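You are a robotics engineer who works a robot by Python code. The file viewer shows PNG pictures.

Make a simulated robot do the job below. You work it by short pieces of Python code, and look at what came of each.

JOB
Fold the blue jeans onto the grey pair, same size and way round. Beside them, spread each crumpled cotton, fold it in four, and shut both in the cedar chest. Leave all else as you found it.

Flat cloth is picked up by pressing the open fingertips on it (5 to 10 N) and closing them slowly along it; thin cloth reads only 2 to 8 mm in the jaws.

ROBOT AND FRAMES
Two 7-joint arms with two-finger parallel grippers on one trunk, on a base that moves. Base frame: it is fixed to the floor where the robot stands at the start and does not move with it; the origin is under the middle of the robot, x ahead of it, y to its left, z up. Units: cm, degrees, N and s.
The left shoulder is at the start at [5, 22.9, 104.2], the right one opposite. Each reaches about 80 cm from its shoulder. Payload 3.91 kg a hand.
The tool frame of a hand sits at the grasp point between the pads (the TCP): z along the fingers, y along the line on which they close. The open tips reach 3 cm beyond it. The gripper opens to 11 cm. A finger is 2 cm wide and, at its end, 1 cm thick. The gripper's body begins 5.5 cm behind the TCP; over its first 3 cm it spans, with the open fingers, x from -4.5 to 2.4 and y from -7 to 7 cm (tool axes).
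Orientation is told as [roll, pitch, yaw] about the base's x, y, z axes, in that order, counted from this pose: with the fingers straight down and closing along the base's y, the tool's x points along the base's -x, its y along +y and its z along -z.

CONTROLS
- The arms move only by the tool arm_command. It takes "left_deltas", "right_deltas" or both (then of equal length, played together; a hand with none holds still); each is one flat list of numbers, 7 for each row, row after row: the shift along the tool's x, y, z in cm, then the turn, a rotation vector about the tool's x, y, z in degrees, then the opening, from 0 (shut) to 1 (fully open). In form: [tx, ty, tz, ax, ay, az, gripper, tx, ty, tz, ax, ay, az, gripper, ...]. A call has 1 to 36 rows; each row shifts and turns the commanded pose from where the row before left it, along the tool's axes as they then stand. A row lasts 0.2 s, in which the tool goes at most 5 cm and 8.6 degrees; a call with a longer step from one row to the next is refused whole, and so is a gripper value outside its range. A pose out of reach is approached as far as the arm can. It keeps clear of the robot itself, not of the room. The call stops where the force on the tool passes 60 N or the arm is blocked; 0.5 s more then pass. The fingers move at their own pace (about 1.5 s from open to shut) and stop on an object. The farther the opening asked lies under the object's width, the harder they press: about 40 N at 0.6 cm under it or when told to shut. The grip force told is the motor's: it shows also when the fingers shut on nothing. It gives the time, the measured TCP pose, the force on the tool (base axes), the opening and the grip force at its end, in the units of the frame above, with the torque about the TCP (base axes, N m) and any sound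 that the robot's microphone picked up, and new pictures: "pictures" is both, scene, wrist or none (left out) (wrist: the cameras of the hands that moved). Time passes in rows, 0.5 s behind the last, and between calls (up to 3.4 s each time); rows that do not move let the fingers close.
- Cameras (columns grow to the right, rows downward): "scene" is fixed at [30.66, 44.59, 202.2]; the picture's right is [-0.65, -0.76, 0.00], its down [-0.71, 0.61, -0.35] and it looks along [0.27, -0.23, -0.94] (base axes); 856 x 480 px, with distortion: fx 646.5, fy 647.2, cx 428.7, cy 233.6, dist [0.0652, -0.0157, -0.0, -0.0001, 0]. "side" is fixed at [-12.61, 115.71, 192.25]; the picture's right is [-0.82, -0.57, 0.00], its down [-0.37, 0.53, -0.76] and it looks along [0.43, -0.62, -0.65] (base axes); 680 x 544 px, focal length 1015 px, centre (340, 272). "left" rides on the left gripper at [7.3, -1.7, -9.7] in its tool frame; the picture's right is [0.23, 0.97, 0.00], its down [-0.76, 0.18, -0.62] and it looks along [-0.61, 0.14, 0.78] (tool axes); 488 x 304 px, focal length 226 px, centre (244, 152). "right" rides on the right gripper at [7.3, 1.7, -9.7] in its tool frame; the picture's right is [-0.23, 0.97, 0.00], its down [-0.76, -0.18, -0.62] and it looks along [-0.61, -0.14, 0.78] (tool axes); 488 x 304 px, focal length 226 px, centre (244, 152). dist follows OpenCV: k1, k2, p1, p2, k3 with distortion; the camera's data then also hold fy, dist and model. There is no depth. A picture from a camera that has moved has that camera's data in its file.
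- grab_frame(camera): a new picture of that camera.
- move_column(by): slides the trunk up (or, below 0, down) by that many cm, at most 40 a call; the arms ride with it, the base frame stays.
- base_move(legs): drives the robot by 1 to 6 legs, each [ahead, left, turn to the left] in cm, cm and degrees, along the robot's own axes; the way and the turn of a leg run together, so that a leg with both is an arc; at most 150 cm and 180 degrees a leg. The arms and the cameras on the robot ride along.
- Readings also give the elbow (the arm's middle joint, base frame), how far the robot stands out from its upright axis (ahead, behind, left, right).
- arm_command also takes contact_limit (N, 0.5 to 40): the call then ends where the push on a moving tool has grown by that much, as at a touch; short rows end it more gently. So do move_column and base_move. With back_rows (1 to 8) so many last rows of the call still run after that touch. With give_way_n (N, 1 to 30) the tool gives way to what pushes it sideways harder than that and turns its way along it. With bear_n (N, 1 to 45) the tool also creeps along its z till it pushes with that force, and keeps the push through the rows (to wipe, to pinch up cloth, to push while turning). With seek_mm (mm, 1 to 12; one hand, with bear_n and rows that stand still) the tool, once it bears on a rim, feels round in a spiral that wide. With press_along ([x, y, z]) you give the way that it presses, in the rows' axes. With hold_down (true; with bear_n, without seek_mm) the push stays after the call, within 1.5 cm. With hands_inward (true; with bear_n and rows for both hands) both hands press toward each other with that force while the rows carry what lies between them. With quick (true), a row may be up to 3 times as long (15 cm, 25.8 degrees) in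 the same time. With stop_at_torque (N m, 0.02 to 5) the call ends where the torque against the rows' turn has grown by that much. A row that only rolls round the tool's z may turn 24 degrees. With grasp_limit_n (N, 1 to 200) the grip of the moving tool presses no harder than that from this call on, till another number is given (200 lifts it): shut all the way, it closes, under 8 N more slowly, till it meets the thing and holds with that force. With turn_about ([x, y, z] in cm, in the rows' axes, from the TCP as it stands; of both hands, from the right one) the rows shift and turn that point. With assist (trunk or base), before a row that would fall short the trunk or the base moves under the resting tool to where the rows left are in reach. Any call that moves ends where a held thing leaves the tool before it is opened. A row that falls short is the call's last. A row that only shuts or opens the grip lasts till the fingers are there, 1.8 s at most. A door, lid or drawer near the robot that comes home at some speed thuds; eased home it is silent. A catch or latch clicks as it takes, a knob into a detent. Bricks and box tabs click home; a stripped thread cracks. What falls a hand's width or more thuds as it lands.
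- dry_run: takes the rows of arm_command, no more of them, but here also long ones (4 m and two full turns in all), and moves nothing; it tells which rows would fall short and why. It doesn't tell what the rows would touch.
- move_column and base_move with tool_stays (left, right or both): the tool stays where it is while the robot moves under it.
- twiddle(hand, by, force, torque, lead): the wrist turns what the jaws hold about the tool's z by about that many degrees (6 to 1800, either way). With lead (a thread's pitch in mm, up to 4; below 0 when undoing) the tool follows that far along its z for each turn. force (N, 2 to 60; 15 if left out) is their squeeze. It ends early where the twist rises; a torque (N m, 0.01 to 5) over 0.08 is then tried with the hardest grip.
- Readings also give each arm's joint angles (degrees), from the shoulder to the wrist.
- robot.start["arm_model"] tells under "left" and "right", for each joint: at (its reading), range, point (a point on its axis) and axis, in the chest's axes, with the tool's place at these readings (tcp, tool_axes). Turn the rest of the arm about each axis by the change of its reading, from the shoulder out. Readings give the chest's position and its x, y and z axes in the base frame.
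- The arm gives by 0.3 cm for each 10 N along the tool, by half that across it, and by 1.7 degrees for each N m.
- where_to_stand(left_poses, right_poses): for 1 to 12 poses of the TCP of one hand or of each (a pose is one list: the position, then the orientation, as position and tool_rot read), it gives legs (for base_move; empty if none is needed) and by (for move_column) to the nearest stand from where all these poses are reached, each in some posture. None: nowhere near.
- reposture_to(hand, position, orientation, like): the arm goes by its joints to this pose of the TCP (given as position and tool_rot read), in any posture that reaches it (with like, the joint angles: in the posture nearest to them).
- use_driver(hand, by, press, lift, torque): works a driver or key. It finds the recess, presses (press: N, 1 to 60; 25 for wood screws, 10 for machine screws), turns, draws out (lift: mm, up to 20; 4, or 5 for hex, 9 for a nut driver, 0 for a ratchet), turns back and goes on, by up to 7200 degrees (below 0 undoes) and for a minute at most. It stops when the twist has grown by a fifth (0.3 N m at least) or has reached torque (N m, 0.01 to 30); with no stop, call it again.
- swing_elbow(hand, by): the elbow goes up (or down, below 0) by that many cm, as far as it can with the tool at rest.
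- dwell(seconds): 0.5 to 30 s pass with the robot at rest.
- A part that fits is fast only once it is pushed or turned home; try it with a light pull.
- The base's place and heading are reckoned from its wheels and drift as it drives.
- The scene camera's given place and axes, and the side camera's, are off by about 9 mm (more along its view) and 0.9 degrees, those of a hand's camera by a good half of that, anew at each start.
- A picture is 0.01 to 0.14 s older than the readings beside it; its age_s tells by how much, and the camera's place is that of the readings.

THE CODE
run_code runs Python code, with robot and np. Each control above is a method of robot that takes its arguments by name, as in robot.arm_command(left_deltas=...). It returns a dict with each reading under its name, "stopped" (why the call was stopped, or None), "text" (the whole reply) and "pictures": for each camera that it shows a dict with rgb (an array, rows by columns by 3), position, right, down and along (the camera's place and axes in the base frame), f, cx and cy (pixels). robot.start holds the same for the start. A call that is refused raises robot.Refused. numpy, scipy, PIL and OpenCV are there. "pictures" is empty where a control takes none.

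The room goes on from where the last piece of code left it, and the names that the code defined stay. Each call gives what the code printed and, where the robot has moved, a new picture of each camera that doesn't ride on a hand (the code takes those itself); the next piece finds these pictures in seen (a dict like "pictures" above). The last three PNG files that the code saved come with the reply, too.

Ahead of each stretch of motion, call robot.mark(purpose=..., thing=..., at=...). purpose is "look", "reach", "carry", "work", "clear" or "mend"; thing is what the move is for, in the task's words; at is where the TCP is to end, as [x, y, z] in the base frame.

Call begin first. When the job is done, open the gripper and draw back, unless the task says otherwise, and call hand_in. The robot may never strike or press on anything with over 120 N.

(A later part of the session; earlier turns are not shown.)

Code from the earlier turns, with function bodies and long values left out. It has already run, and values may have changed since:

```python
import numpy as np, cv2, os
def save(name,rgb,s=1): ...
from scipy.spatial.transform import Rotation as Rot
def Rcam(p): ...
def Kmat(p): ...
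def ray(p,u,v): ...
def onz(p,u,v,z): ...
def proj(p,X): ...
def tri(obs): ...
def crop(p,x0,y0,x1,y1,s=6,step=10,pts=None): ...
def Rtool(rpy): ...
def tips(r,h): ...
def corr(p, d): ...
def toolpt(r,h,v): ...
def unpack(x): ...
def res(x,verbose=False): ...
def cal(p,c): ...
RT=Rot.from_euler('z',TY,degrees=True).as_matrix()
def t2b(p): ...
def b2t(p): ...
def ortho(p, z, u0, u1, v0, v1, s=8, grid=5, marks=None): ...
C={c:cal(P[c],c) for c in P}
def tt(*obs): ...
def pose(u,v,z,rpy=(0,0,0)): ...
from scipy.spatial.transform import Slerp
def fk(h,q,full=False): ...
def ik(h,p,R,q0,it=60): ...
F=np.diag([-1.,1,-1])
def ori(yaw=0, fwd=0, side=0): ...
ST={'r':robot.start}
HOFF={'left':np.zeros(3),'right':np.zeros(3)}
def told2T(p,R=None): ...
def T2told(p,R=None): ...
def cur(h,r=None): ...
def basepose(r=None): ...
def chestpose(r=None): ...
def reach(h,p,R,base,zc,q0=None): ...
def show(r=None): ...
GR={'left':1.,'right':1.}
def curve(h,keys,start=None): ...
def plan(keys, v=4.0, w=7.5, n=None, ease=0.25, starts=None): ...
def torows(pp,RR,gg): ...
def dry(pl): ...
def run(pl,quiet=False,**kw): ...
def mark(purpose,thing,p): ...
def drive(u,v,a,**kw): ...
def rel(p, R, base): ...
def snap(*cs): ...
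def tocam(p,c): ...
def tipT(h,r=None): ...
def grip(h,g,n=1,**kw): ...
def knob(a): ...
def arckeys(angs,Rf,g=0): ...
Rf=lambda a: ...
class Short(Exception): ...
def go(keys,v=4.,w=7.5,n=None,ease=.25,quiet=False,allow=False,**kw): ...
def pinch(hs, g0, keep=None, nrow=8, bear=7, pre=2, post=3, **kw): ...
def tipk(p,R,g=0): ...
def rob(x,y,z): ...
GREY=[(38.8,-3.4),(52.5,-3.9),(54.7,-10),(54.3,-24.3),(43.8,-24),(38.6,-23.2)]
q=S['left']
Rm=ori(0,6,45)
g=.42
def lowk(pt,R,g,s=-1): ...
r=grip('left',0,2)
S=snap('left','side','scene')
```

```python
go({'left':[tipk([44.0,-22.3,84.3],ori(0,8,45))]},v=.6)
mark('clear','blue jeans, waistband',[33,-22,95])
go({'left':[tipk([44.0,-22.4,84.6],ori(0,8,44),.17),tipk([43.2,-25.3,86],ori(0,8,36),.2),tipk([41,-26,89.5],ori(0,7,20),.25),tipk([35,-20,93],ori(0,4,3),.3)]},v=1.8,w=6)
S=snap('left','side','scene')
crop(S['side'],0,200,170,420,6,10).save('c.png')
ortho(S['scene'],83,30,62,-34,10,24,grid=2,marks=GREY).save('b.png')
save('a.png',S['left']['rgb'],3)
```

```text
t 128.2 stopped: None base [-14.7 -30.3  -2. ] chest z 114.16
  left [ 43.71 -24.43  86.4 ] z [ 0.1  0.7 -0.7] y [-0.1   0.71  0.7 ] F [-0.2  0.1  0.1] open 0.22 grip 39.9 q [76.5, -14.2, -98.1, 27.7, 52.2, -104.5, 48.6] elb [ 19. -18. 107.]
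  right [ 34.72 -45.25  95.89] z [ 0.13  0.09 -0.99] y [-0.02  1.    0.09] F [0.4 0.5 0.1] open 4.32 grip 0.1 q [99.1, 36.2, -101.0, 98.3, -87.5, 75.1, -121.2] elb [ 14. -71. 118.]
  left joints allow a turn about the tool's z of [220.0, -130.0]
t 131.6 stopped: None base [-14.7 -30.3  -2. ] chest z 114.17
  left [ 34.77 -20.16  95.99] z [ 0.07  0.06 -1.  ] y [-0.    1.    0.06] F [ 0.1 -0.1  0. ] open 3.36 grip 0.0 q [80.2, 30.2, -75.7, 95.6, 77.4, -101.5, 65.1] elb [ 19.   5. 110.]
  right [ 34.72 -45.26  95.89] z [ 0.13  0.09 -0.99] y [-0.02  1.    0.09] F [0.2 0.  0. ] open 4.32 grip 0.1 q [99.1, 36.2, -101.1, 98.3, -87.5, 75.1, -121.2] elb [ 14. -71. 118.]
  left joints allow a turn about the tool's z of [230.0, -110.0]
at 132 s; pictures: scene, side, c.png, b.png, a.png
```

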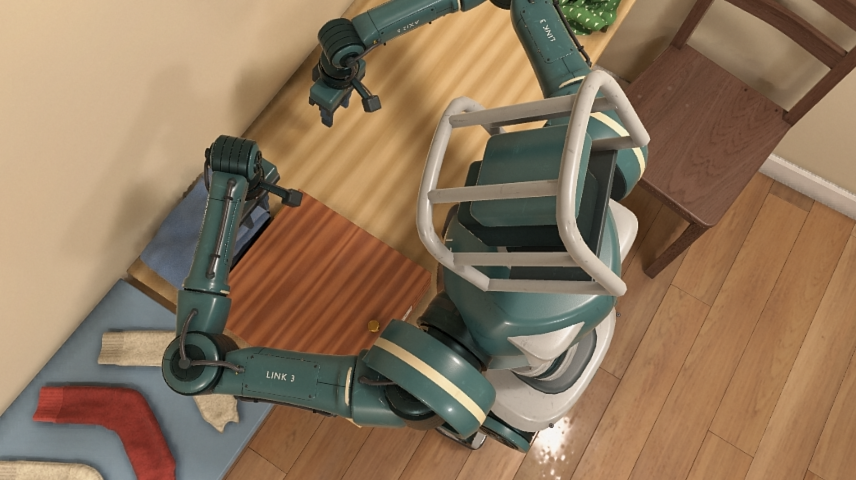

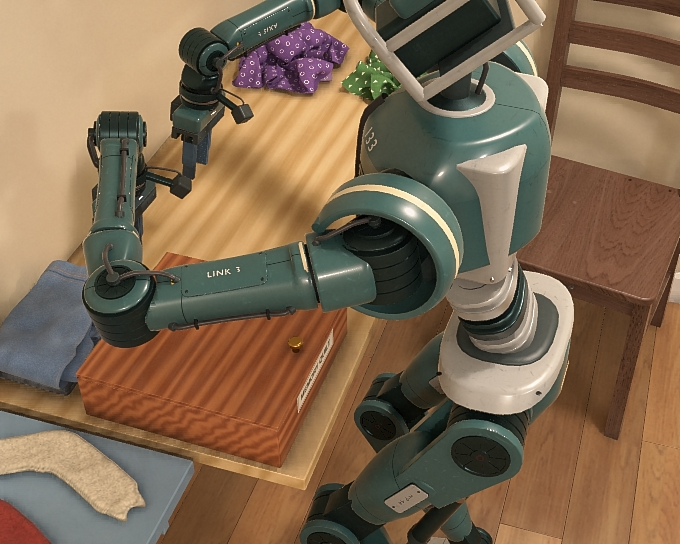

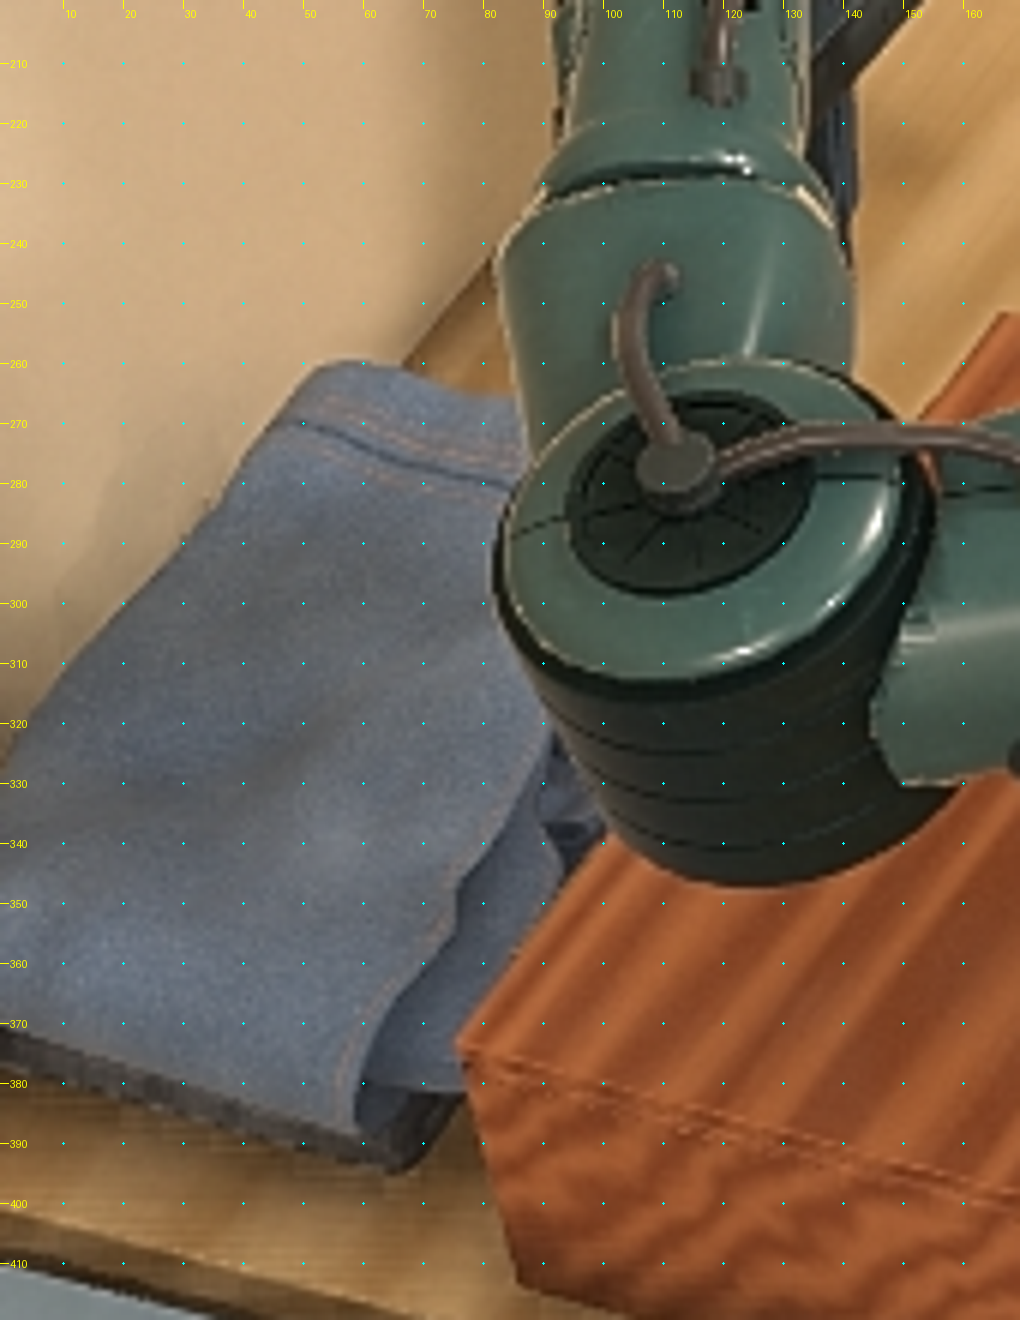

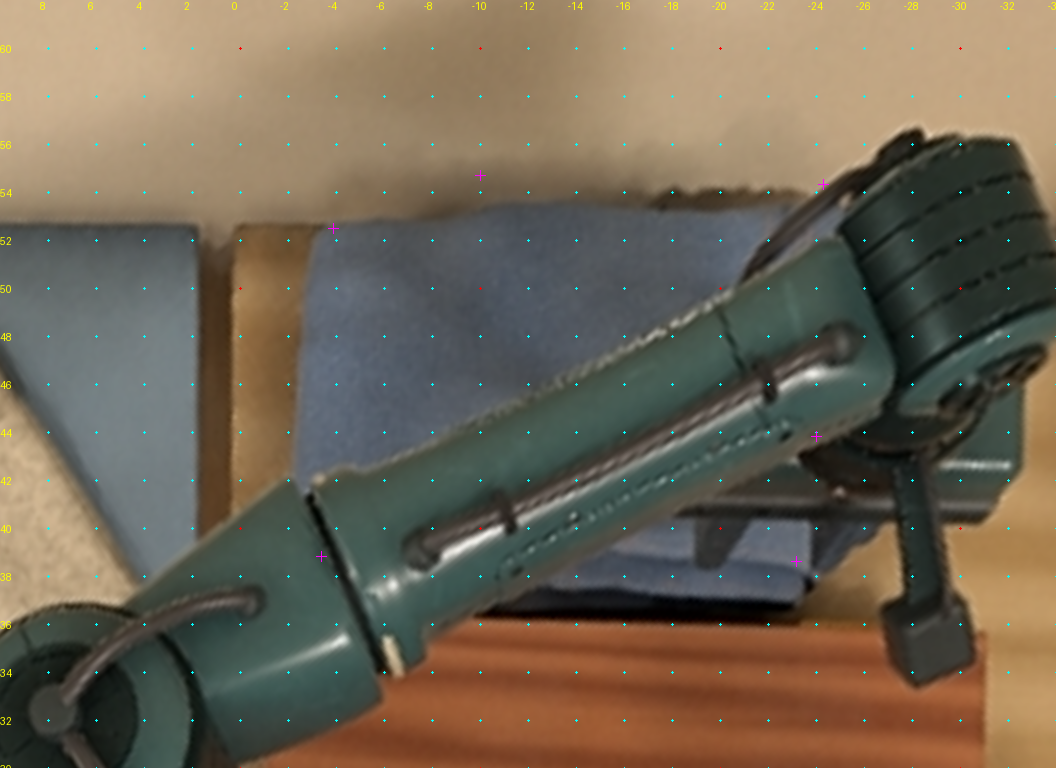

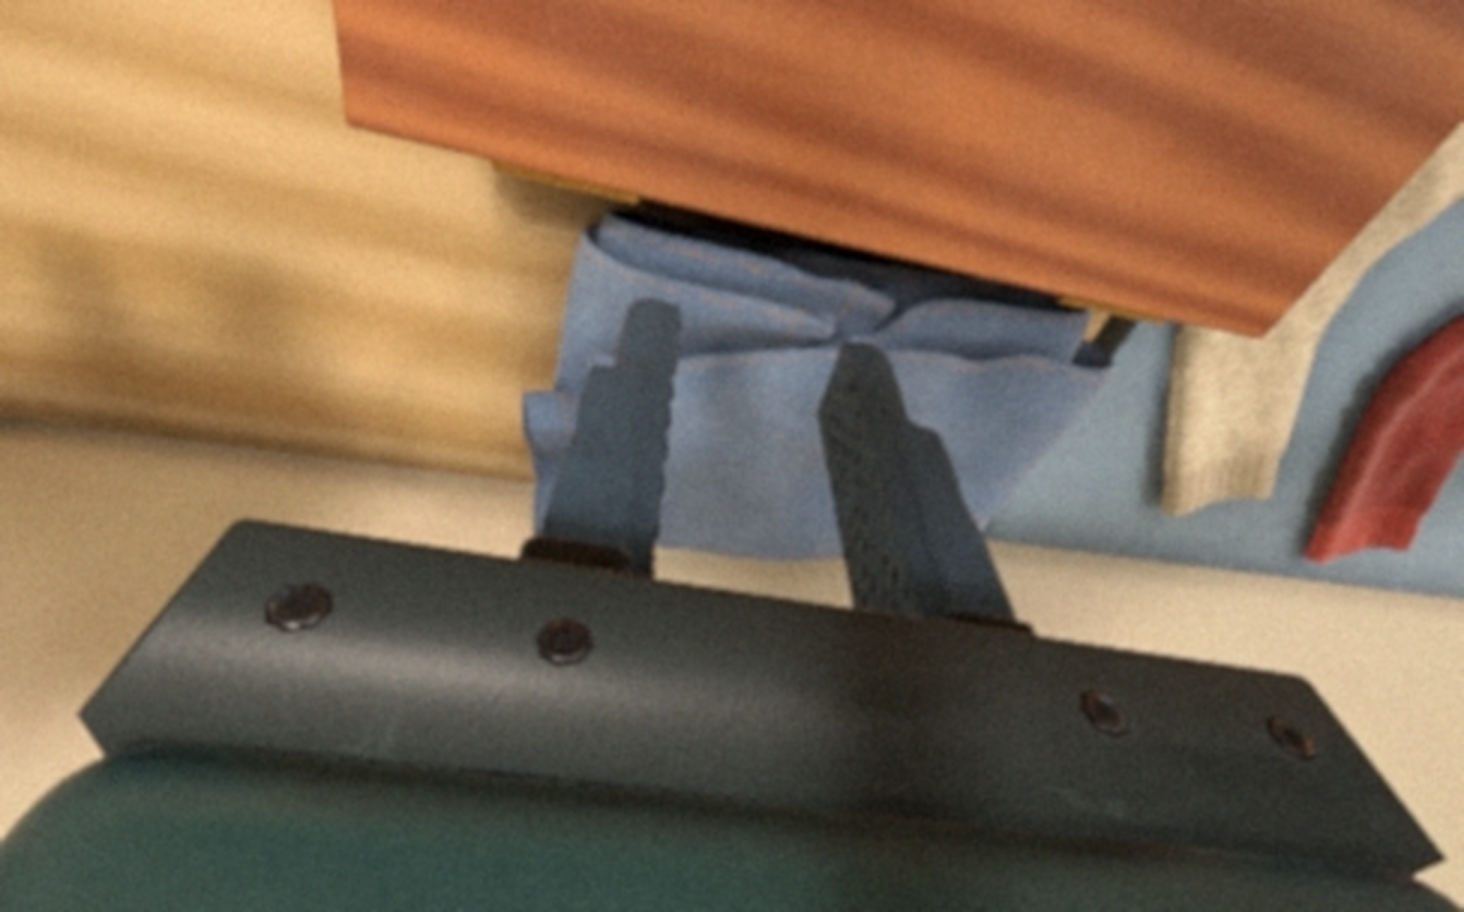

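```python
S=snap('left','right','side','scene')
save('a.png',S['right']['rgb'],3)
q=S['left']
print('far waist corner by side/left',tt((S['side'],55,260),(q,180,178)))
print('hip notch',tt((S['side'],75.5,347),(q,330,119)),'fold near',tt((S['side'],59,389),(q,370,122)))
ortho(q,83,32,58,-30,2,30,grid=2,marks=GREY).save('b.png')
```

```text
far waist corner by side/left (array([ 52.4, -25. ,  84. ]), [0.07, 0.07])
hip notch (array([39.4, -8.4, 83.4]), [0.13, 0.13]) fold near (array([39.3, -1.8, 81.4]), [0.36, 0.36])
at 132 s; pictures: a.png, b.png
```

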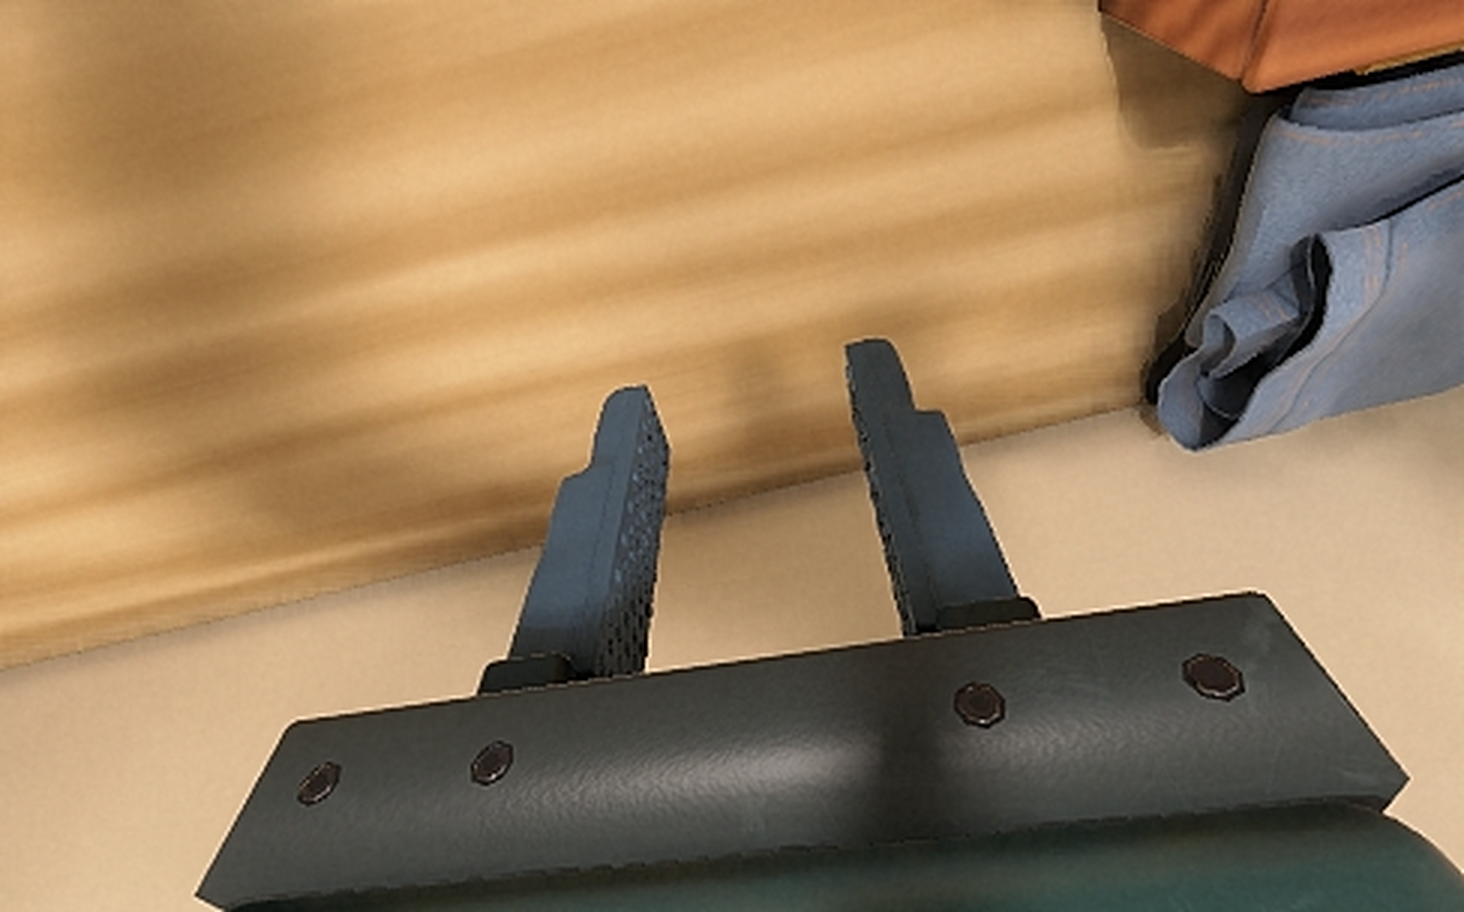

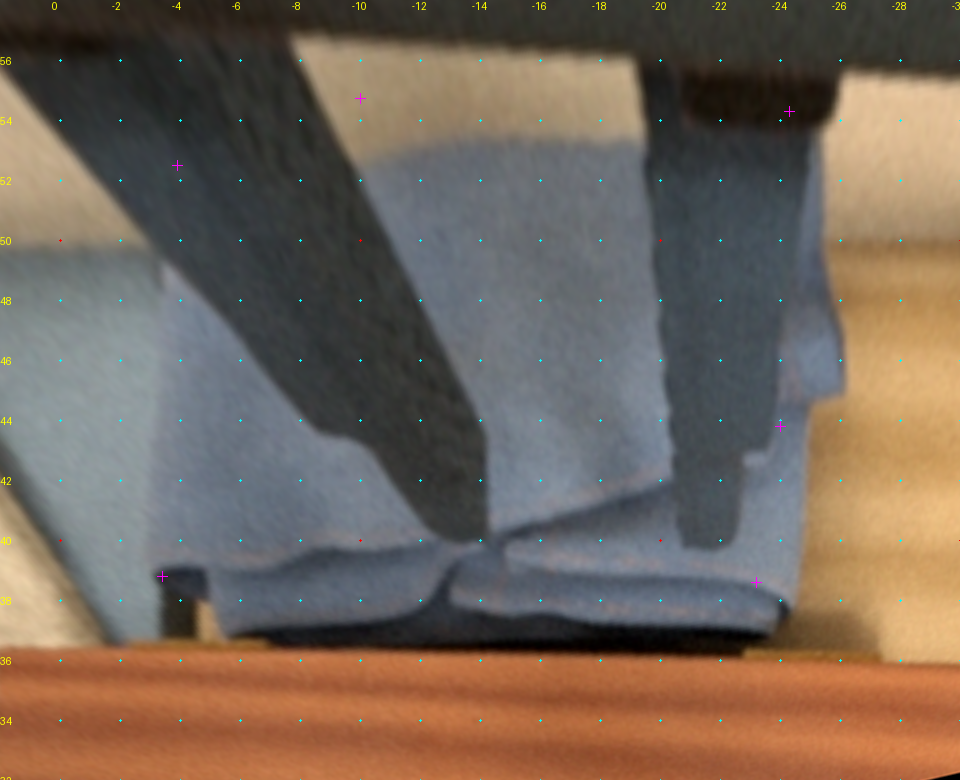

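```python
crop(C['side'],330,25,480,125,9,10).save('a.png')
crop(S['scene'],500,0,640,50,10,10).save('b.png')
def onv(p,u,v,vv):
    o,d=ray(p,u,v);o=b2t(o);d=RT.T@d;return o+d*(vv-o[1])/d[1]
print('hip',(onv(S['side'],486,452,-30.3+17)-[-14.7,-30.3,0]).round(1),'knee',(onv(S['side'],323,536,-30.3+17)-[-14.7,-30.3,0]).round(1))
for B in[(-16,-66,-30),(-16,-68,-25),(-17,-66,-35)]:
    print(B)
    qL=[85,10,-95,60,80,-85,-90];qR=[80,70,-100,120,-100,75,20]
    for z in(78.3,92):
        p,R,_=tipk([26,-102,z],ori(-180,20));print(' L',reach('left',p,R,B,114,qL))
        p,R,_=tipk([4,-103,z],ori(-180,0));print(' R',reach('right',p,R,B,114,qR))
```

```text
hip [-8.4 17.  76.3] knee [17.1 17.  44.4]
(-16, -66, -30)
 L (array([  77.,  -19., -104.,   42.,   68.,  -76.,  -82.]), 0.01, array([ 18., -73., 107.]))
 R (array([  76.,   57., -102.,  121., -109.,   74.,   37.]), 0.0, array([ -20., -119.,  109.]))
 L (array([ 92., -15., -96.,  52.,  75., -89., -82.]), 0.0, array([ 20., -72., 115.]))
 R (array([ 91.,  60., -92., 127., -90.,  89.,  37.]), 0.0, array([ -21., -119.,  114.]))
(-16, -68, -25)
 L (array([ 70., -21., -90.,  43.,  51., -82., -87.]), 0.1, array([ 17., -72., 104.]))
 R (array([  75.,   62., -103.,  126., -112.,   74.,   44.]), 0.0, array([ -18., -121.,  109.]))
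 L (array([ 92., -18., -96.,  53.,  75., -88., -83.]), 0.01, array([ 19., -72., 115.]))
 R (array([ 91.,  65., -92., 133., -90.,  89.,  43.]), 0.01, array([ -19., -122.,  114.]))
(-17, -66, -35)
 L (array([  78.,  -10., -103.,   50.,   68.,  -77.,  -78.]), 0.0, array([ 20., -73., 107.]))
 R (array([  77.,   48., -101.,  114., -107.,   75.,   35.]), 0.01, array([ -21., -118.,  109.]))
 L (array([ 92.,  -7., -96.,  59.,  75., -89., -78.]), 0.01, array([ 22., -72., 115.]))
 R (array([ 91.,  51., -91., 121., -90.,  89.,  35.]), 0.01, array([ -22., -118.,  114.]))
at 132 s; pictures: a.png, b.png
```

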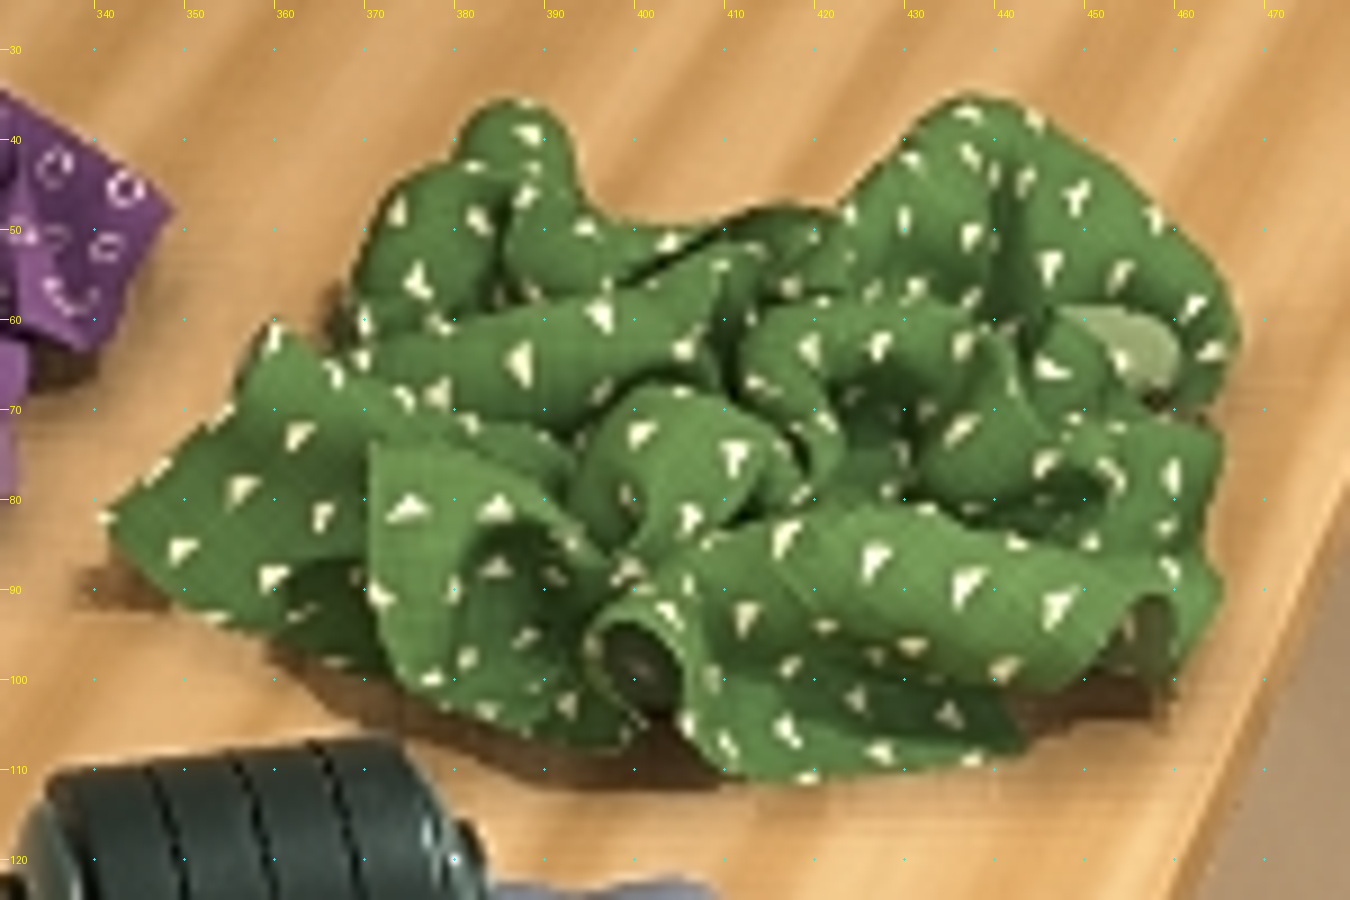

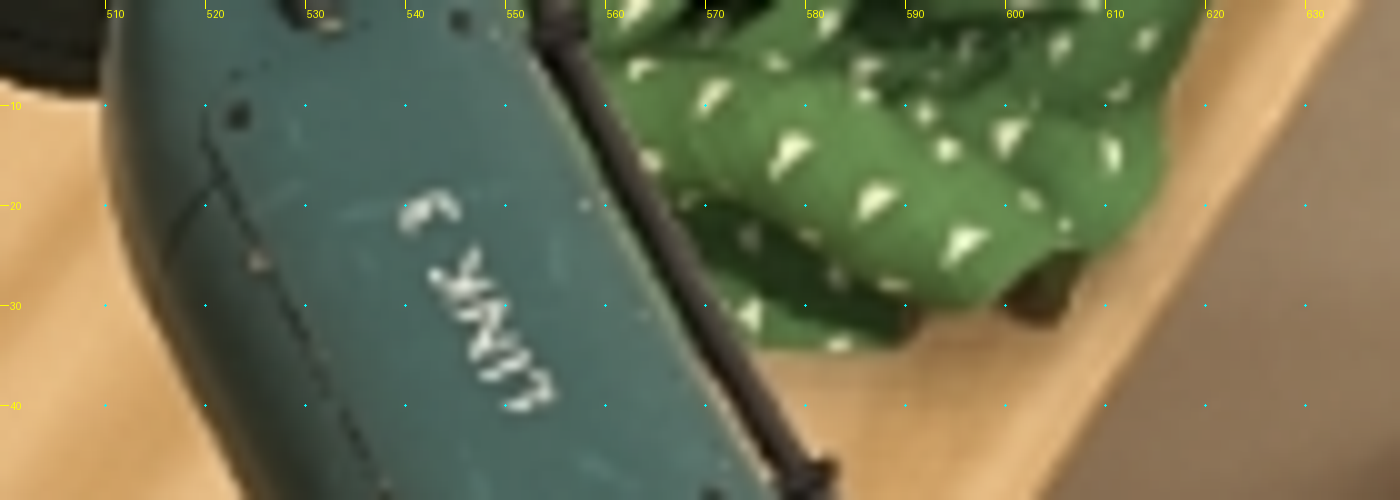

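```python
B3=(-16.5,-64.5,-34)
RA=ori(-180,18);RB=ori(-180,0)
pl_,Rl_=rel(tipk([26.5,-100,92],RA)[0],RA,B3);pr_,Rr_=rel(tipk([5,-101,92],RB)[0],RB,B3)
print(pl_,pr_)
def yawkeys(h,pend,Rend,g,dyaw,n=3,lift=0):
    # straight to the pose, turning by about dyaw (signed, may pass 180) on the way
    p0,R0=cur(h);Z=lambda a:Rot.from_euler('z',a,degrees=True).as_matrix()
    Ra=Rend@Z(dyaw);sl=Slerp([0,1],Rot.from_matrix([R0,Ra]));ks=[]
    for i in range(1,n+1):
        s=i/n;ks.append((p0+(np.array(pend)-p0)*s+[0,0,lift*np.sin(np.pi*s)],sl(s).as_matrix()@Z(-dyaw*s),GR[h]+(g-GR[h])*s))
    return ks
mark('reach','green cotton, two corners',[26,-100,95])
go({'left':yawkeys('left',pl_,Rl_,.35,-148),'right':yawkeys('right',pr_,Rr_,.35,-148)},w=8,ease=.15)
drive(*B3)
S=snap('left','right','side','scene')
save('a.png',np.vstack([S['left']['rgb'],S['right']['rgb']]),2)
ortho(S['left'],79,-4,36,-125,-85,22,grid=2).save('b.png')
ortho(S['right'],78.3,-8,16,-115,-88,32,grid=2).save('c.png')
```

```text
[ 39.76887045 -38.12832243  94.85316955] [ 22.85193947 -49.87837253  95.        ]
t 136.5 stopped: None base [-14.7 -30.3  -2. ] chest z 114.17
  left [ 39.7  -38.17  94.97] z [ 0.26  0.16 -0.95] y [ 0.53 -0.85  0.  ] F [ 0.1 -0.  -0.2] open 3.68 grip 0.1 q [90.3, -5.4, -92.7, 61.3, 74.0, -91.1, -78.9] elb [ 21. -14. 114.]
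  right [ 22.84 -49.82  95.  ] z [ 0.  0. -1.] y [ 0.53 -0.85  0.  ] F [0.2 0.2 0.4] open 4.02 grip 0.1 q [103.8, 49.2, -106.3, 121.8, -85.5, 80.3, 36.8] elb [ 10. -76. 119.]
  left joints allow a turn about the tool's z of [90.0, -260.0]
  right joints allow a turn about the tool's z of [130.0, -210.0]
t 141.1 stopped: stopped in leg 1: the robot was blocked (the scanner: something stands in the base's way); the commanded pose is now the measured one base [-13.7 -37.9  -9.4] chest z 114.16
  left [ 39.71 -52.26  94.94] z [ 0.28  0.13 -0.95] y [ 0.43 -0.91  0.  ] F [ 0.1  0.1 -0.2] open 3.68 grip 0.0 q [90.2, -5.3, -92.7, 61.3, 73.9, -91.0, -78.8] elb [ 25. -26. 114.]
  right [ 21.57 -61.78  94.99] z [ 0.01  0.   -1.  ] y [ 0.42 -0.91  0.  ] F [0.2 0.1 0. ] open 4.02 grip 0.1 q [103.8, 49.2, -106.3, 121.8, -85.5, 80.3, 36.7] elb [  5. -87. 119.]
  stops so far 1
  stopped in leg 1 the robot was blocked (the scanner: something stands in the base's way); the commanded pose is now the measured one
at 141 s; pictures: scene, side, a.png, b.png, c.png
```

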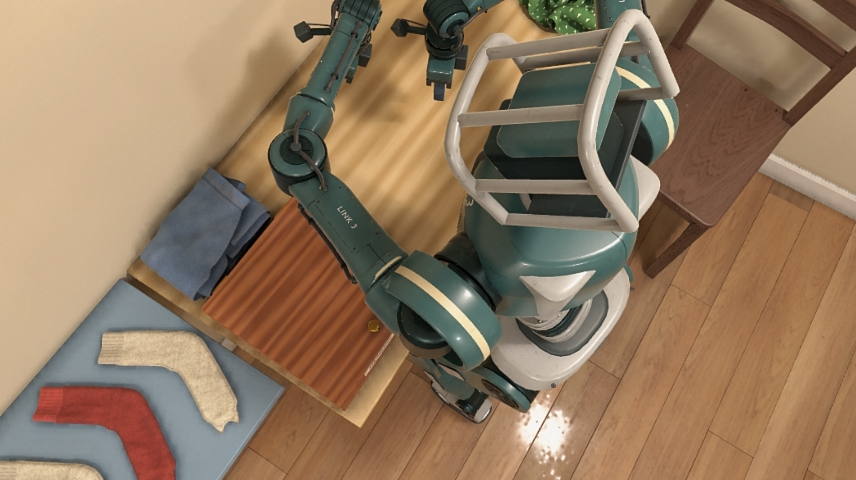

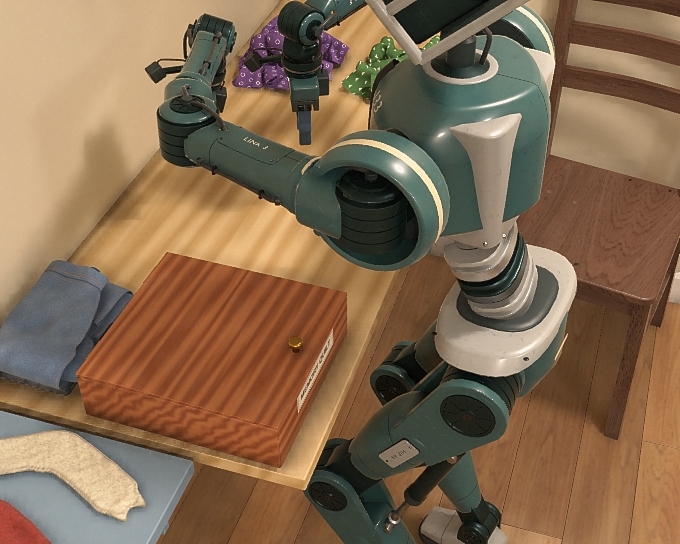

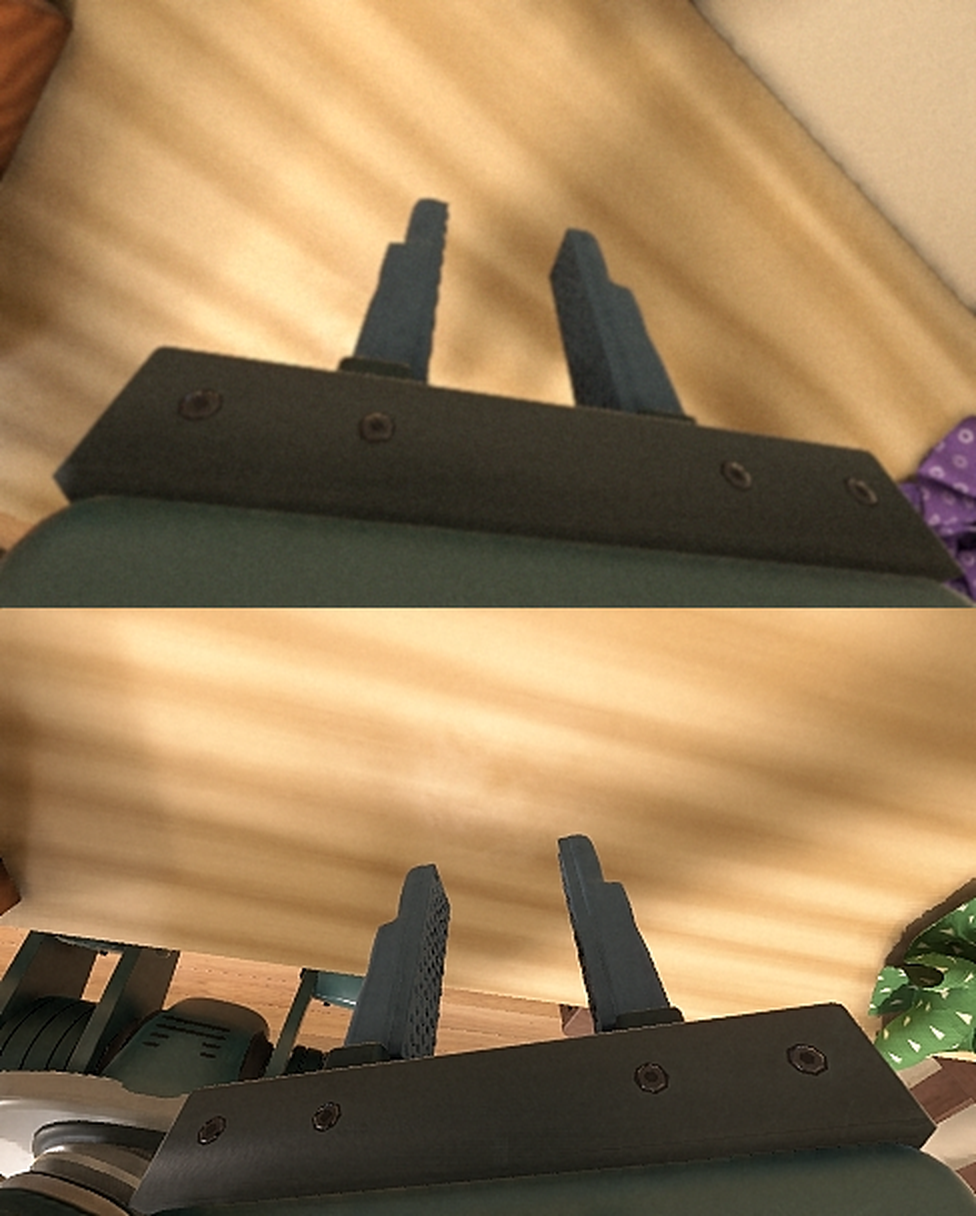

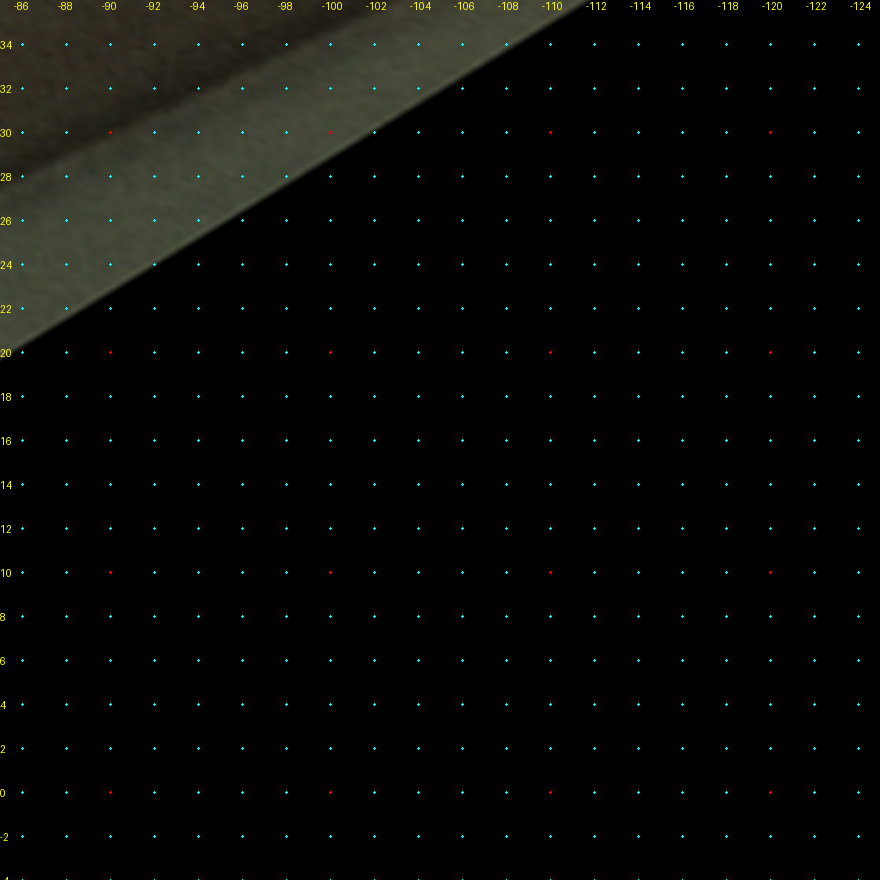

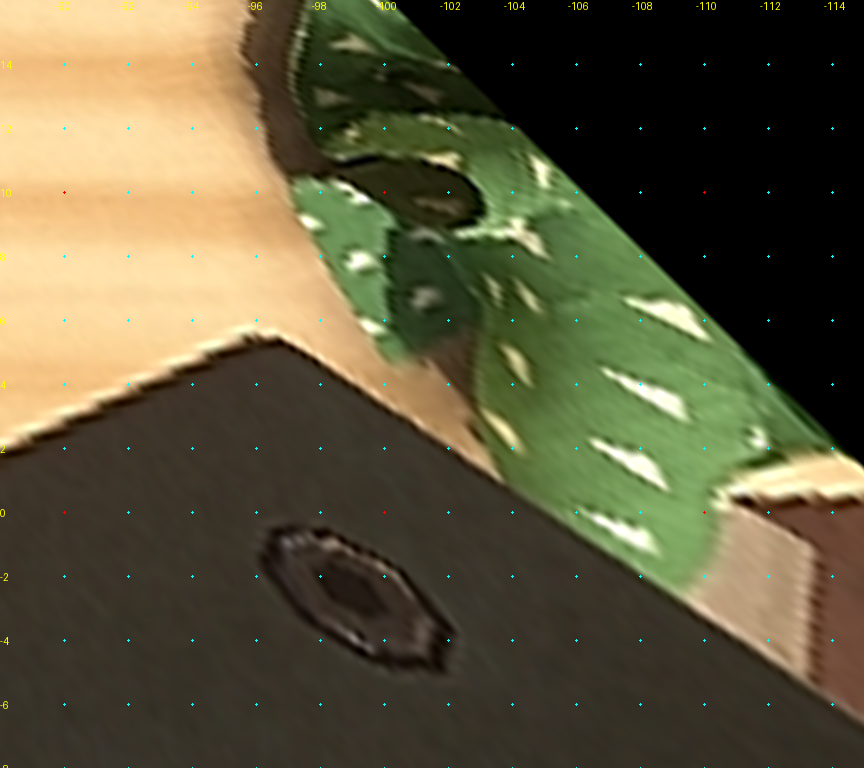

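```python
def wts(L=None,Rr=None):
    def cv(h,ks):
        out=[]
        for p,R,*_ in ks:
            pp,RR=T2told(np.array(p)-HOFF[h],R);out.append([float(x) for x in list(pp)+list(Rot.from_matrix(RR@F).as_euler('xyz',degrees=True))])
        return out
    kw={}
    if L: kw['left_poses']=cv('left',L)
    if Rr: kw['right_poses']=cv('right',Rr)
    r=robot.where_to_stand(**kw)
    if r['legs'] is None: return None
    u,v,a=basepose()
    for x,y,t in r['legs']:
        d=Rot.from_euler('z',a+t/2,degrees=True).apply([x,y,0]);u+=d[0];v+=d[1];a+=t
    return np.round([u,v,a],1),r['by']
print(ST['r']['text'][-600:])
for fw in(15,25,35):
    print(fw,wts([tipk([26,-102,78.3],ori(-180,fw))],[tipk([5.5,-101,78.3],ori(-180,0))]),wts([tipk([26,-102,78.3],ori(-180,fw,-15))],[tipk([5.5,-101,78.3],ori(-180,0))]))
for B in[(-21.5,-66,-34),(-21,-68,-30),(-22,-66,-42)]:
    print(B)
    for o in[(-180,25,0),(-180,22,-10)]:
        p,R,_=tipk([26,-102,78.3],ori(*o));print(' L',o,reach('left',p,R,B,114,qL))
    p,R,_=tipk([5.5,-101,78.3],ori(-180,0));print(' R',reach('right',p,R,B,114,qR))
```

```text
t_contact_force: [0.2, 0.2, 0.0]
right_torque: [-0.03, 0.03, 0.0]
right_opening: 4.02
right_gripper_force: 0.1
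right_joint angles: [103.8, 49.2, -106.3, 121.8, -85.5, 80.3, 36.7]
right_elbow: [72.9, -35.21, 118.79]
trunk travel left (down, up): [-36.2, 14.1]
robot x, y, heading: [40.88, 6.01, 7.3]
stands out: [58.0, 30.0, 30.0, 52.0]
chest position: [40.97, 6.05, 114.16]
chest axes: [[0.9914, 0.1308, 0.0], [-0.1308, 0.9914, 0.0], [0.0, 0.0, 1.0]]
stops so far: 1
stopped in leg 1: the robot was blocked (the scanner: something stands in the base's way); the commanded pose is now the measured one
15 None None
25 None None
35 None None
(-21.5, -66, -34)
 L (-180, 25, 0) (array([  77.,  -13., -105.,   41.,   65.,  -74.,  -83.]), 0.0, array([ 15., -73., 107.]))
 L (-180, 22, -10) (array([  78.,   -3., -103.,   57.,   62.,  -67.,  -78.]), 0.01, array([ 19., -69., 107.]))
 R (array([  77.,   38., -100.,  105., -104.,   76.,   36.]), 0.0, array([ -19., -116.,  108.]))
(-21, -68, -30)
 L (-180, 25, 0) (array([  78.,  -14., -105.,   44.,   64.,  -75.,  -82.]), 0.0, array([ 15., -73., 107.]))
 L (-180, 22, -10) (array([  78.,   -4., -103.,   59.,   61.,  -67.,  -78.]), 0.02, array([ 19., -69., 107.]))
 R (array([  77.,   42., -100.,  111., -106.,   76.,   42.]), 0.0, array([ -17., -119.,  108.]))
(-22, -66, -42)
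 L (-180, 25, 0) (array([  79.,    1., -105.,   56.,   64.,  -77.,  -75.]), 0.01, array([ 19., -74., 108.]))
 L (-180, 22, -10) (array([  79.,   10., -103.,   68.,   60.,  -68.,  -71.]), 0.01, array([ 22., -70., 108.]))
 R (array([  78.,   26.,  -99.,   96., -103.,   77.,   30.]), 0.0, array([ -21., -114.,  108.]))
at 141 s; pictures: scene, side
```

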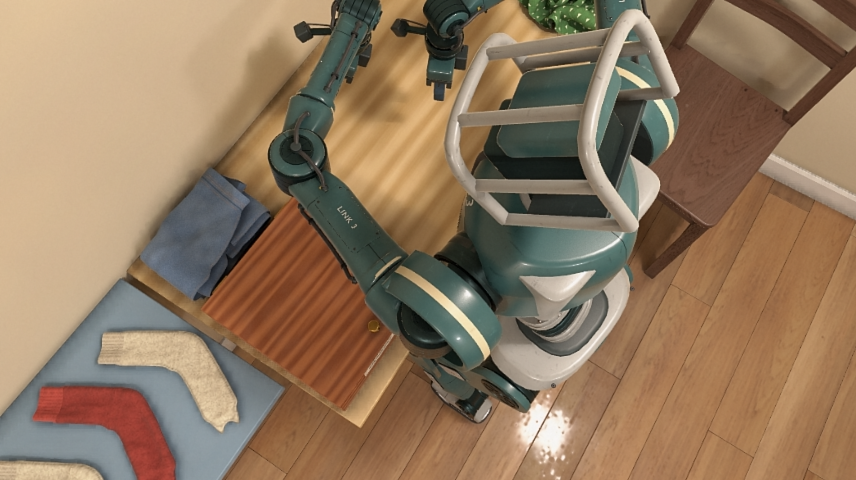

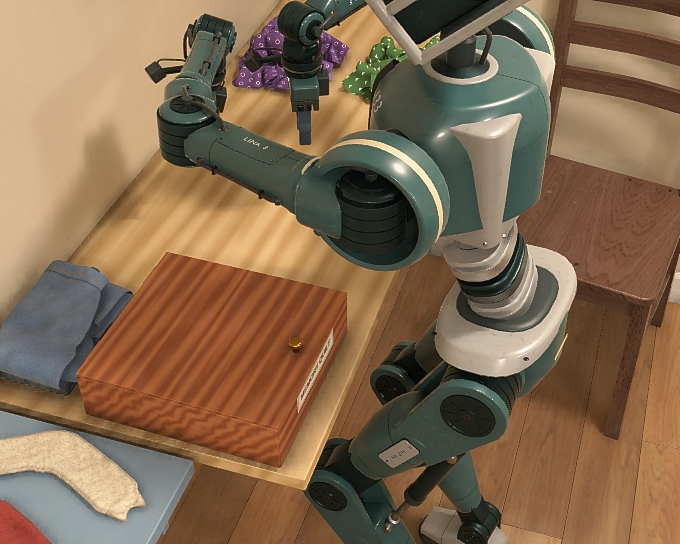

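```python
for v in(-101,-115,-125,-135):
    for u in(5,25,45): print('R',u,v,wts(None,[tipk([u,v,78.3],ori(0,0))]))
for v in(-70,-80,-90,-100):
    for u in(20,35): print('L',u,v,wts([tipk([u,v,78.3],ori(0,15))]))
```

```text
R 5 -101 (array([-13.7, -37.9,  -9.4]), 0.0)
R 25 -101 (array([-16.1, -52.7,  -9.4]), 0.0)
R 45 -101 (array([-17.4, -60.1,   5.6]), -10.0)
R 5 -115 (array([-16.1, -52.7,  -9.4]), 0.0)
R 25 -115 (array([-17.4, -60.1,   5.6]), 0.0)
R 45 -115 None
R 5 -125 (array([-17.4, -60.1,  -9.4]), 0.0)
R 25 -125 (array([-17.4, -60.1,   5.6]), -10.0)
R 45 -125 None
R 5 -135 (array([-17.4, -60.1,  -9.4]), -10.0)
R 25 -135 None
R 45 -135 None
L 20 -70 (array([-17.4, -60.1,  -9.4]), 0.0)
L 35 -70 (array([-17.4, -60.1,  -9.4]), -10.0)
L 20 -80 (array([-24.7, -58.8, -24.4]), 0.0)
L 35 -80 (array([-22.3, -44. , -69.4]), -10.0)
L 20 -90 (array([-24.7, -58.8, -39.4]), -10.0)
L 35 -90 (array([-24.7, -58.8, -69.4]), 0.0)
L 20 -100 (array([-24.7, -58.8, -69.4]), 0.0)
L 35 -100 (array([-24.7, -58.8, -99.4]), 0.0)
at 141 s; pictures: scene, side
```

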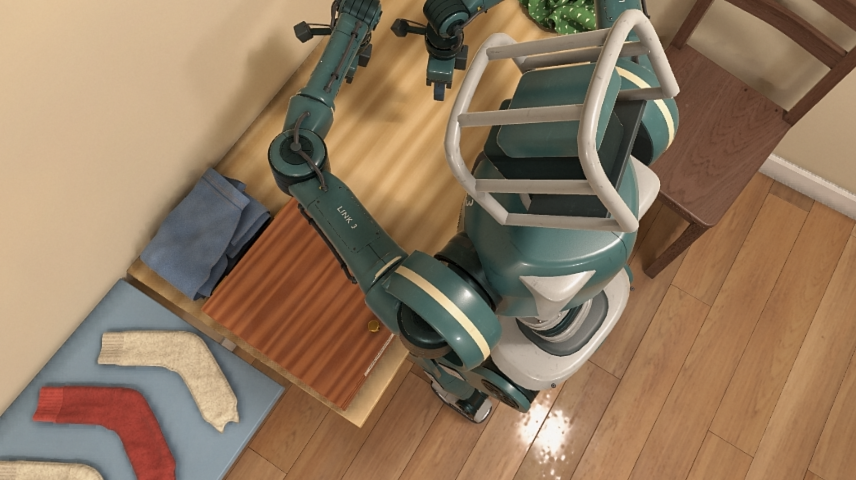

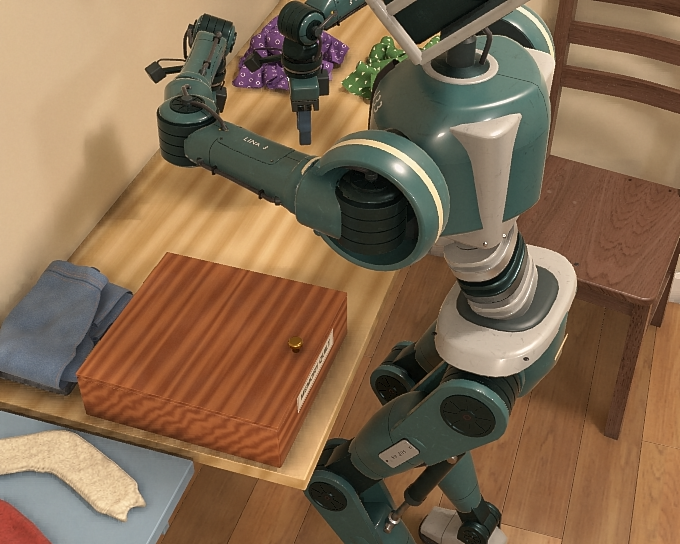

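```python
def drives(ps,**kw):
    u0,v0,a0=basepose();legs=[]
    for u,v,a in ps:
        th=a-a0;d=Rot.from_euler('z',-(a0+th/2),degrees=True).as_matrix()[:2,:2]@np.array([u-u0,v-v0])
        if abs(th)>.01: d/=np.sin(np.radians(th/2))/np.radians(th/2)
        legs.append([float(d[0]),float(d[1]),float(th)]);u0,v0,a0=u,v,a
    r=robot.base_move(legs=legs,**kw);ST['r']=r;show(r)
    if r['stopped']: raise Short(r['stopped'])
    return r
B3=(-23,-60,-45)
RA=ori(-180,22,-8)
print(reach('left',*tipk([26,-102,78.3],RA)[:2],B3,114,qL),reach('right',*tipk([5.5,-101,78.3],RB)[:2],B3,114,qR))
mark('reach','green cotton, two corners',[25,-101,92])
drives([(-21.5,-48,-14),B3])
go({'left':[tipk([26,-100.5,89],RA,.35)],'right':[tipk([5.5,-100,89],RB,.35)]})
S=snap('left','right','side','scene')
save('a.png',np.vstack([S['left']['rgb'],S['right']['rgb']]),2)
ortho(S['left'],79,10,36,-115,-88,32,grid=2).save('b.png')
ortho(S['right'],78.3,-8,16,-115,-88,32,grid=2).save('c.png')
```

```text
(array([  78.,   -0., -101.,   45.,   65.,  -67.,  -82.]), 0.01, array([ 17., -70., 107.])) (array([ 78.,  24., -98.,  83., -99.,  76.,  17.]), 0.01, array([ -23., -107.,  108.]))
t 144.6 stopped: None base [-22.8 -60.6 -44.5] chest z 114.14
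  left [  12.41 -102.69   94.95] z [ 0.3  -0.06 -0.95] y [-0.18 -0.98  0.  ] F [ 0.   0.  -0.2] open 3.68 grip 0.1 q [90.2, -5.3, -92.7, 61.3, 73.9, -91.0, -78.8] elb [ 15. -72. 114.]
  right [ -7.91 -99.92  94.96] z [ 0.01 -0.   -1.  ] y [-0.18 -0.98 -0.  ] F [ 0.4 -0.  -0.1] open 4.02 grip 0.0 q [103.8, 49.2, -106.3, 121.8, -85.5, 80.3, 36.7] elb [ -36. -111.  119.]
  stops so far 1
t 145.9 stopped: None base [-22.8 -60.6 -44.5] chest z 114.15
  left [  24.87 -100.09   91.75] z [ 0.37 -0.14 -0.92] y [-0.05 -0.99  0.13] F [-0.2  0.2  0.1] open 3.68 grip 0.1 q [86.6, 8.7, -94.0, 64.0, 65.8, -80.9, -78.3] elb [ 21. -67. 112.]
  right [  5.54 -99.9   91.97] z [-0. -0. -1.] y [-0.01 -1.    0.  ] F [ 0.3 -0.1  0. ] open 4.02 grip 0.1 q [96.2, 25.2, -104.0, 92.8, -85.0, 78.7, 21.9] elb [ -23. -108.  117.]
  left joints allow a turn about the tool's z of [90.0, -290.0]
  right joints allow a turn about the tool's z of [150.0, -190.0]
  stops so far 1
at 146 s; pictures: scene, side, a.png, b.png, c.png
```

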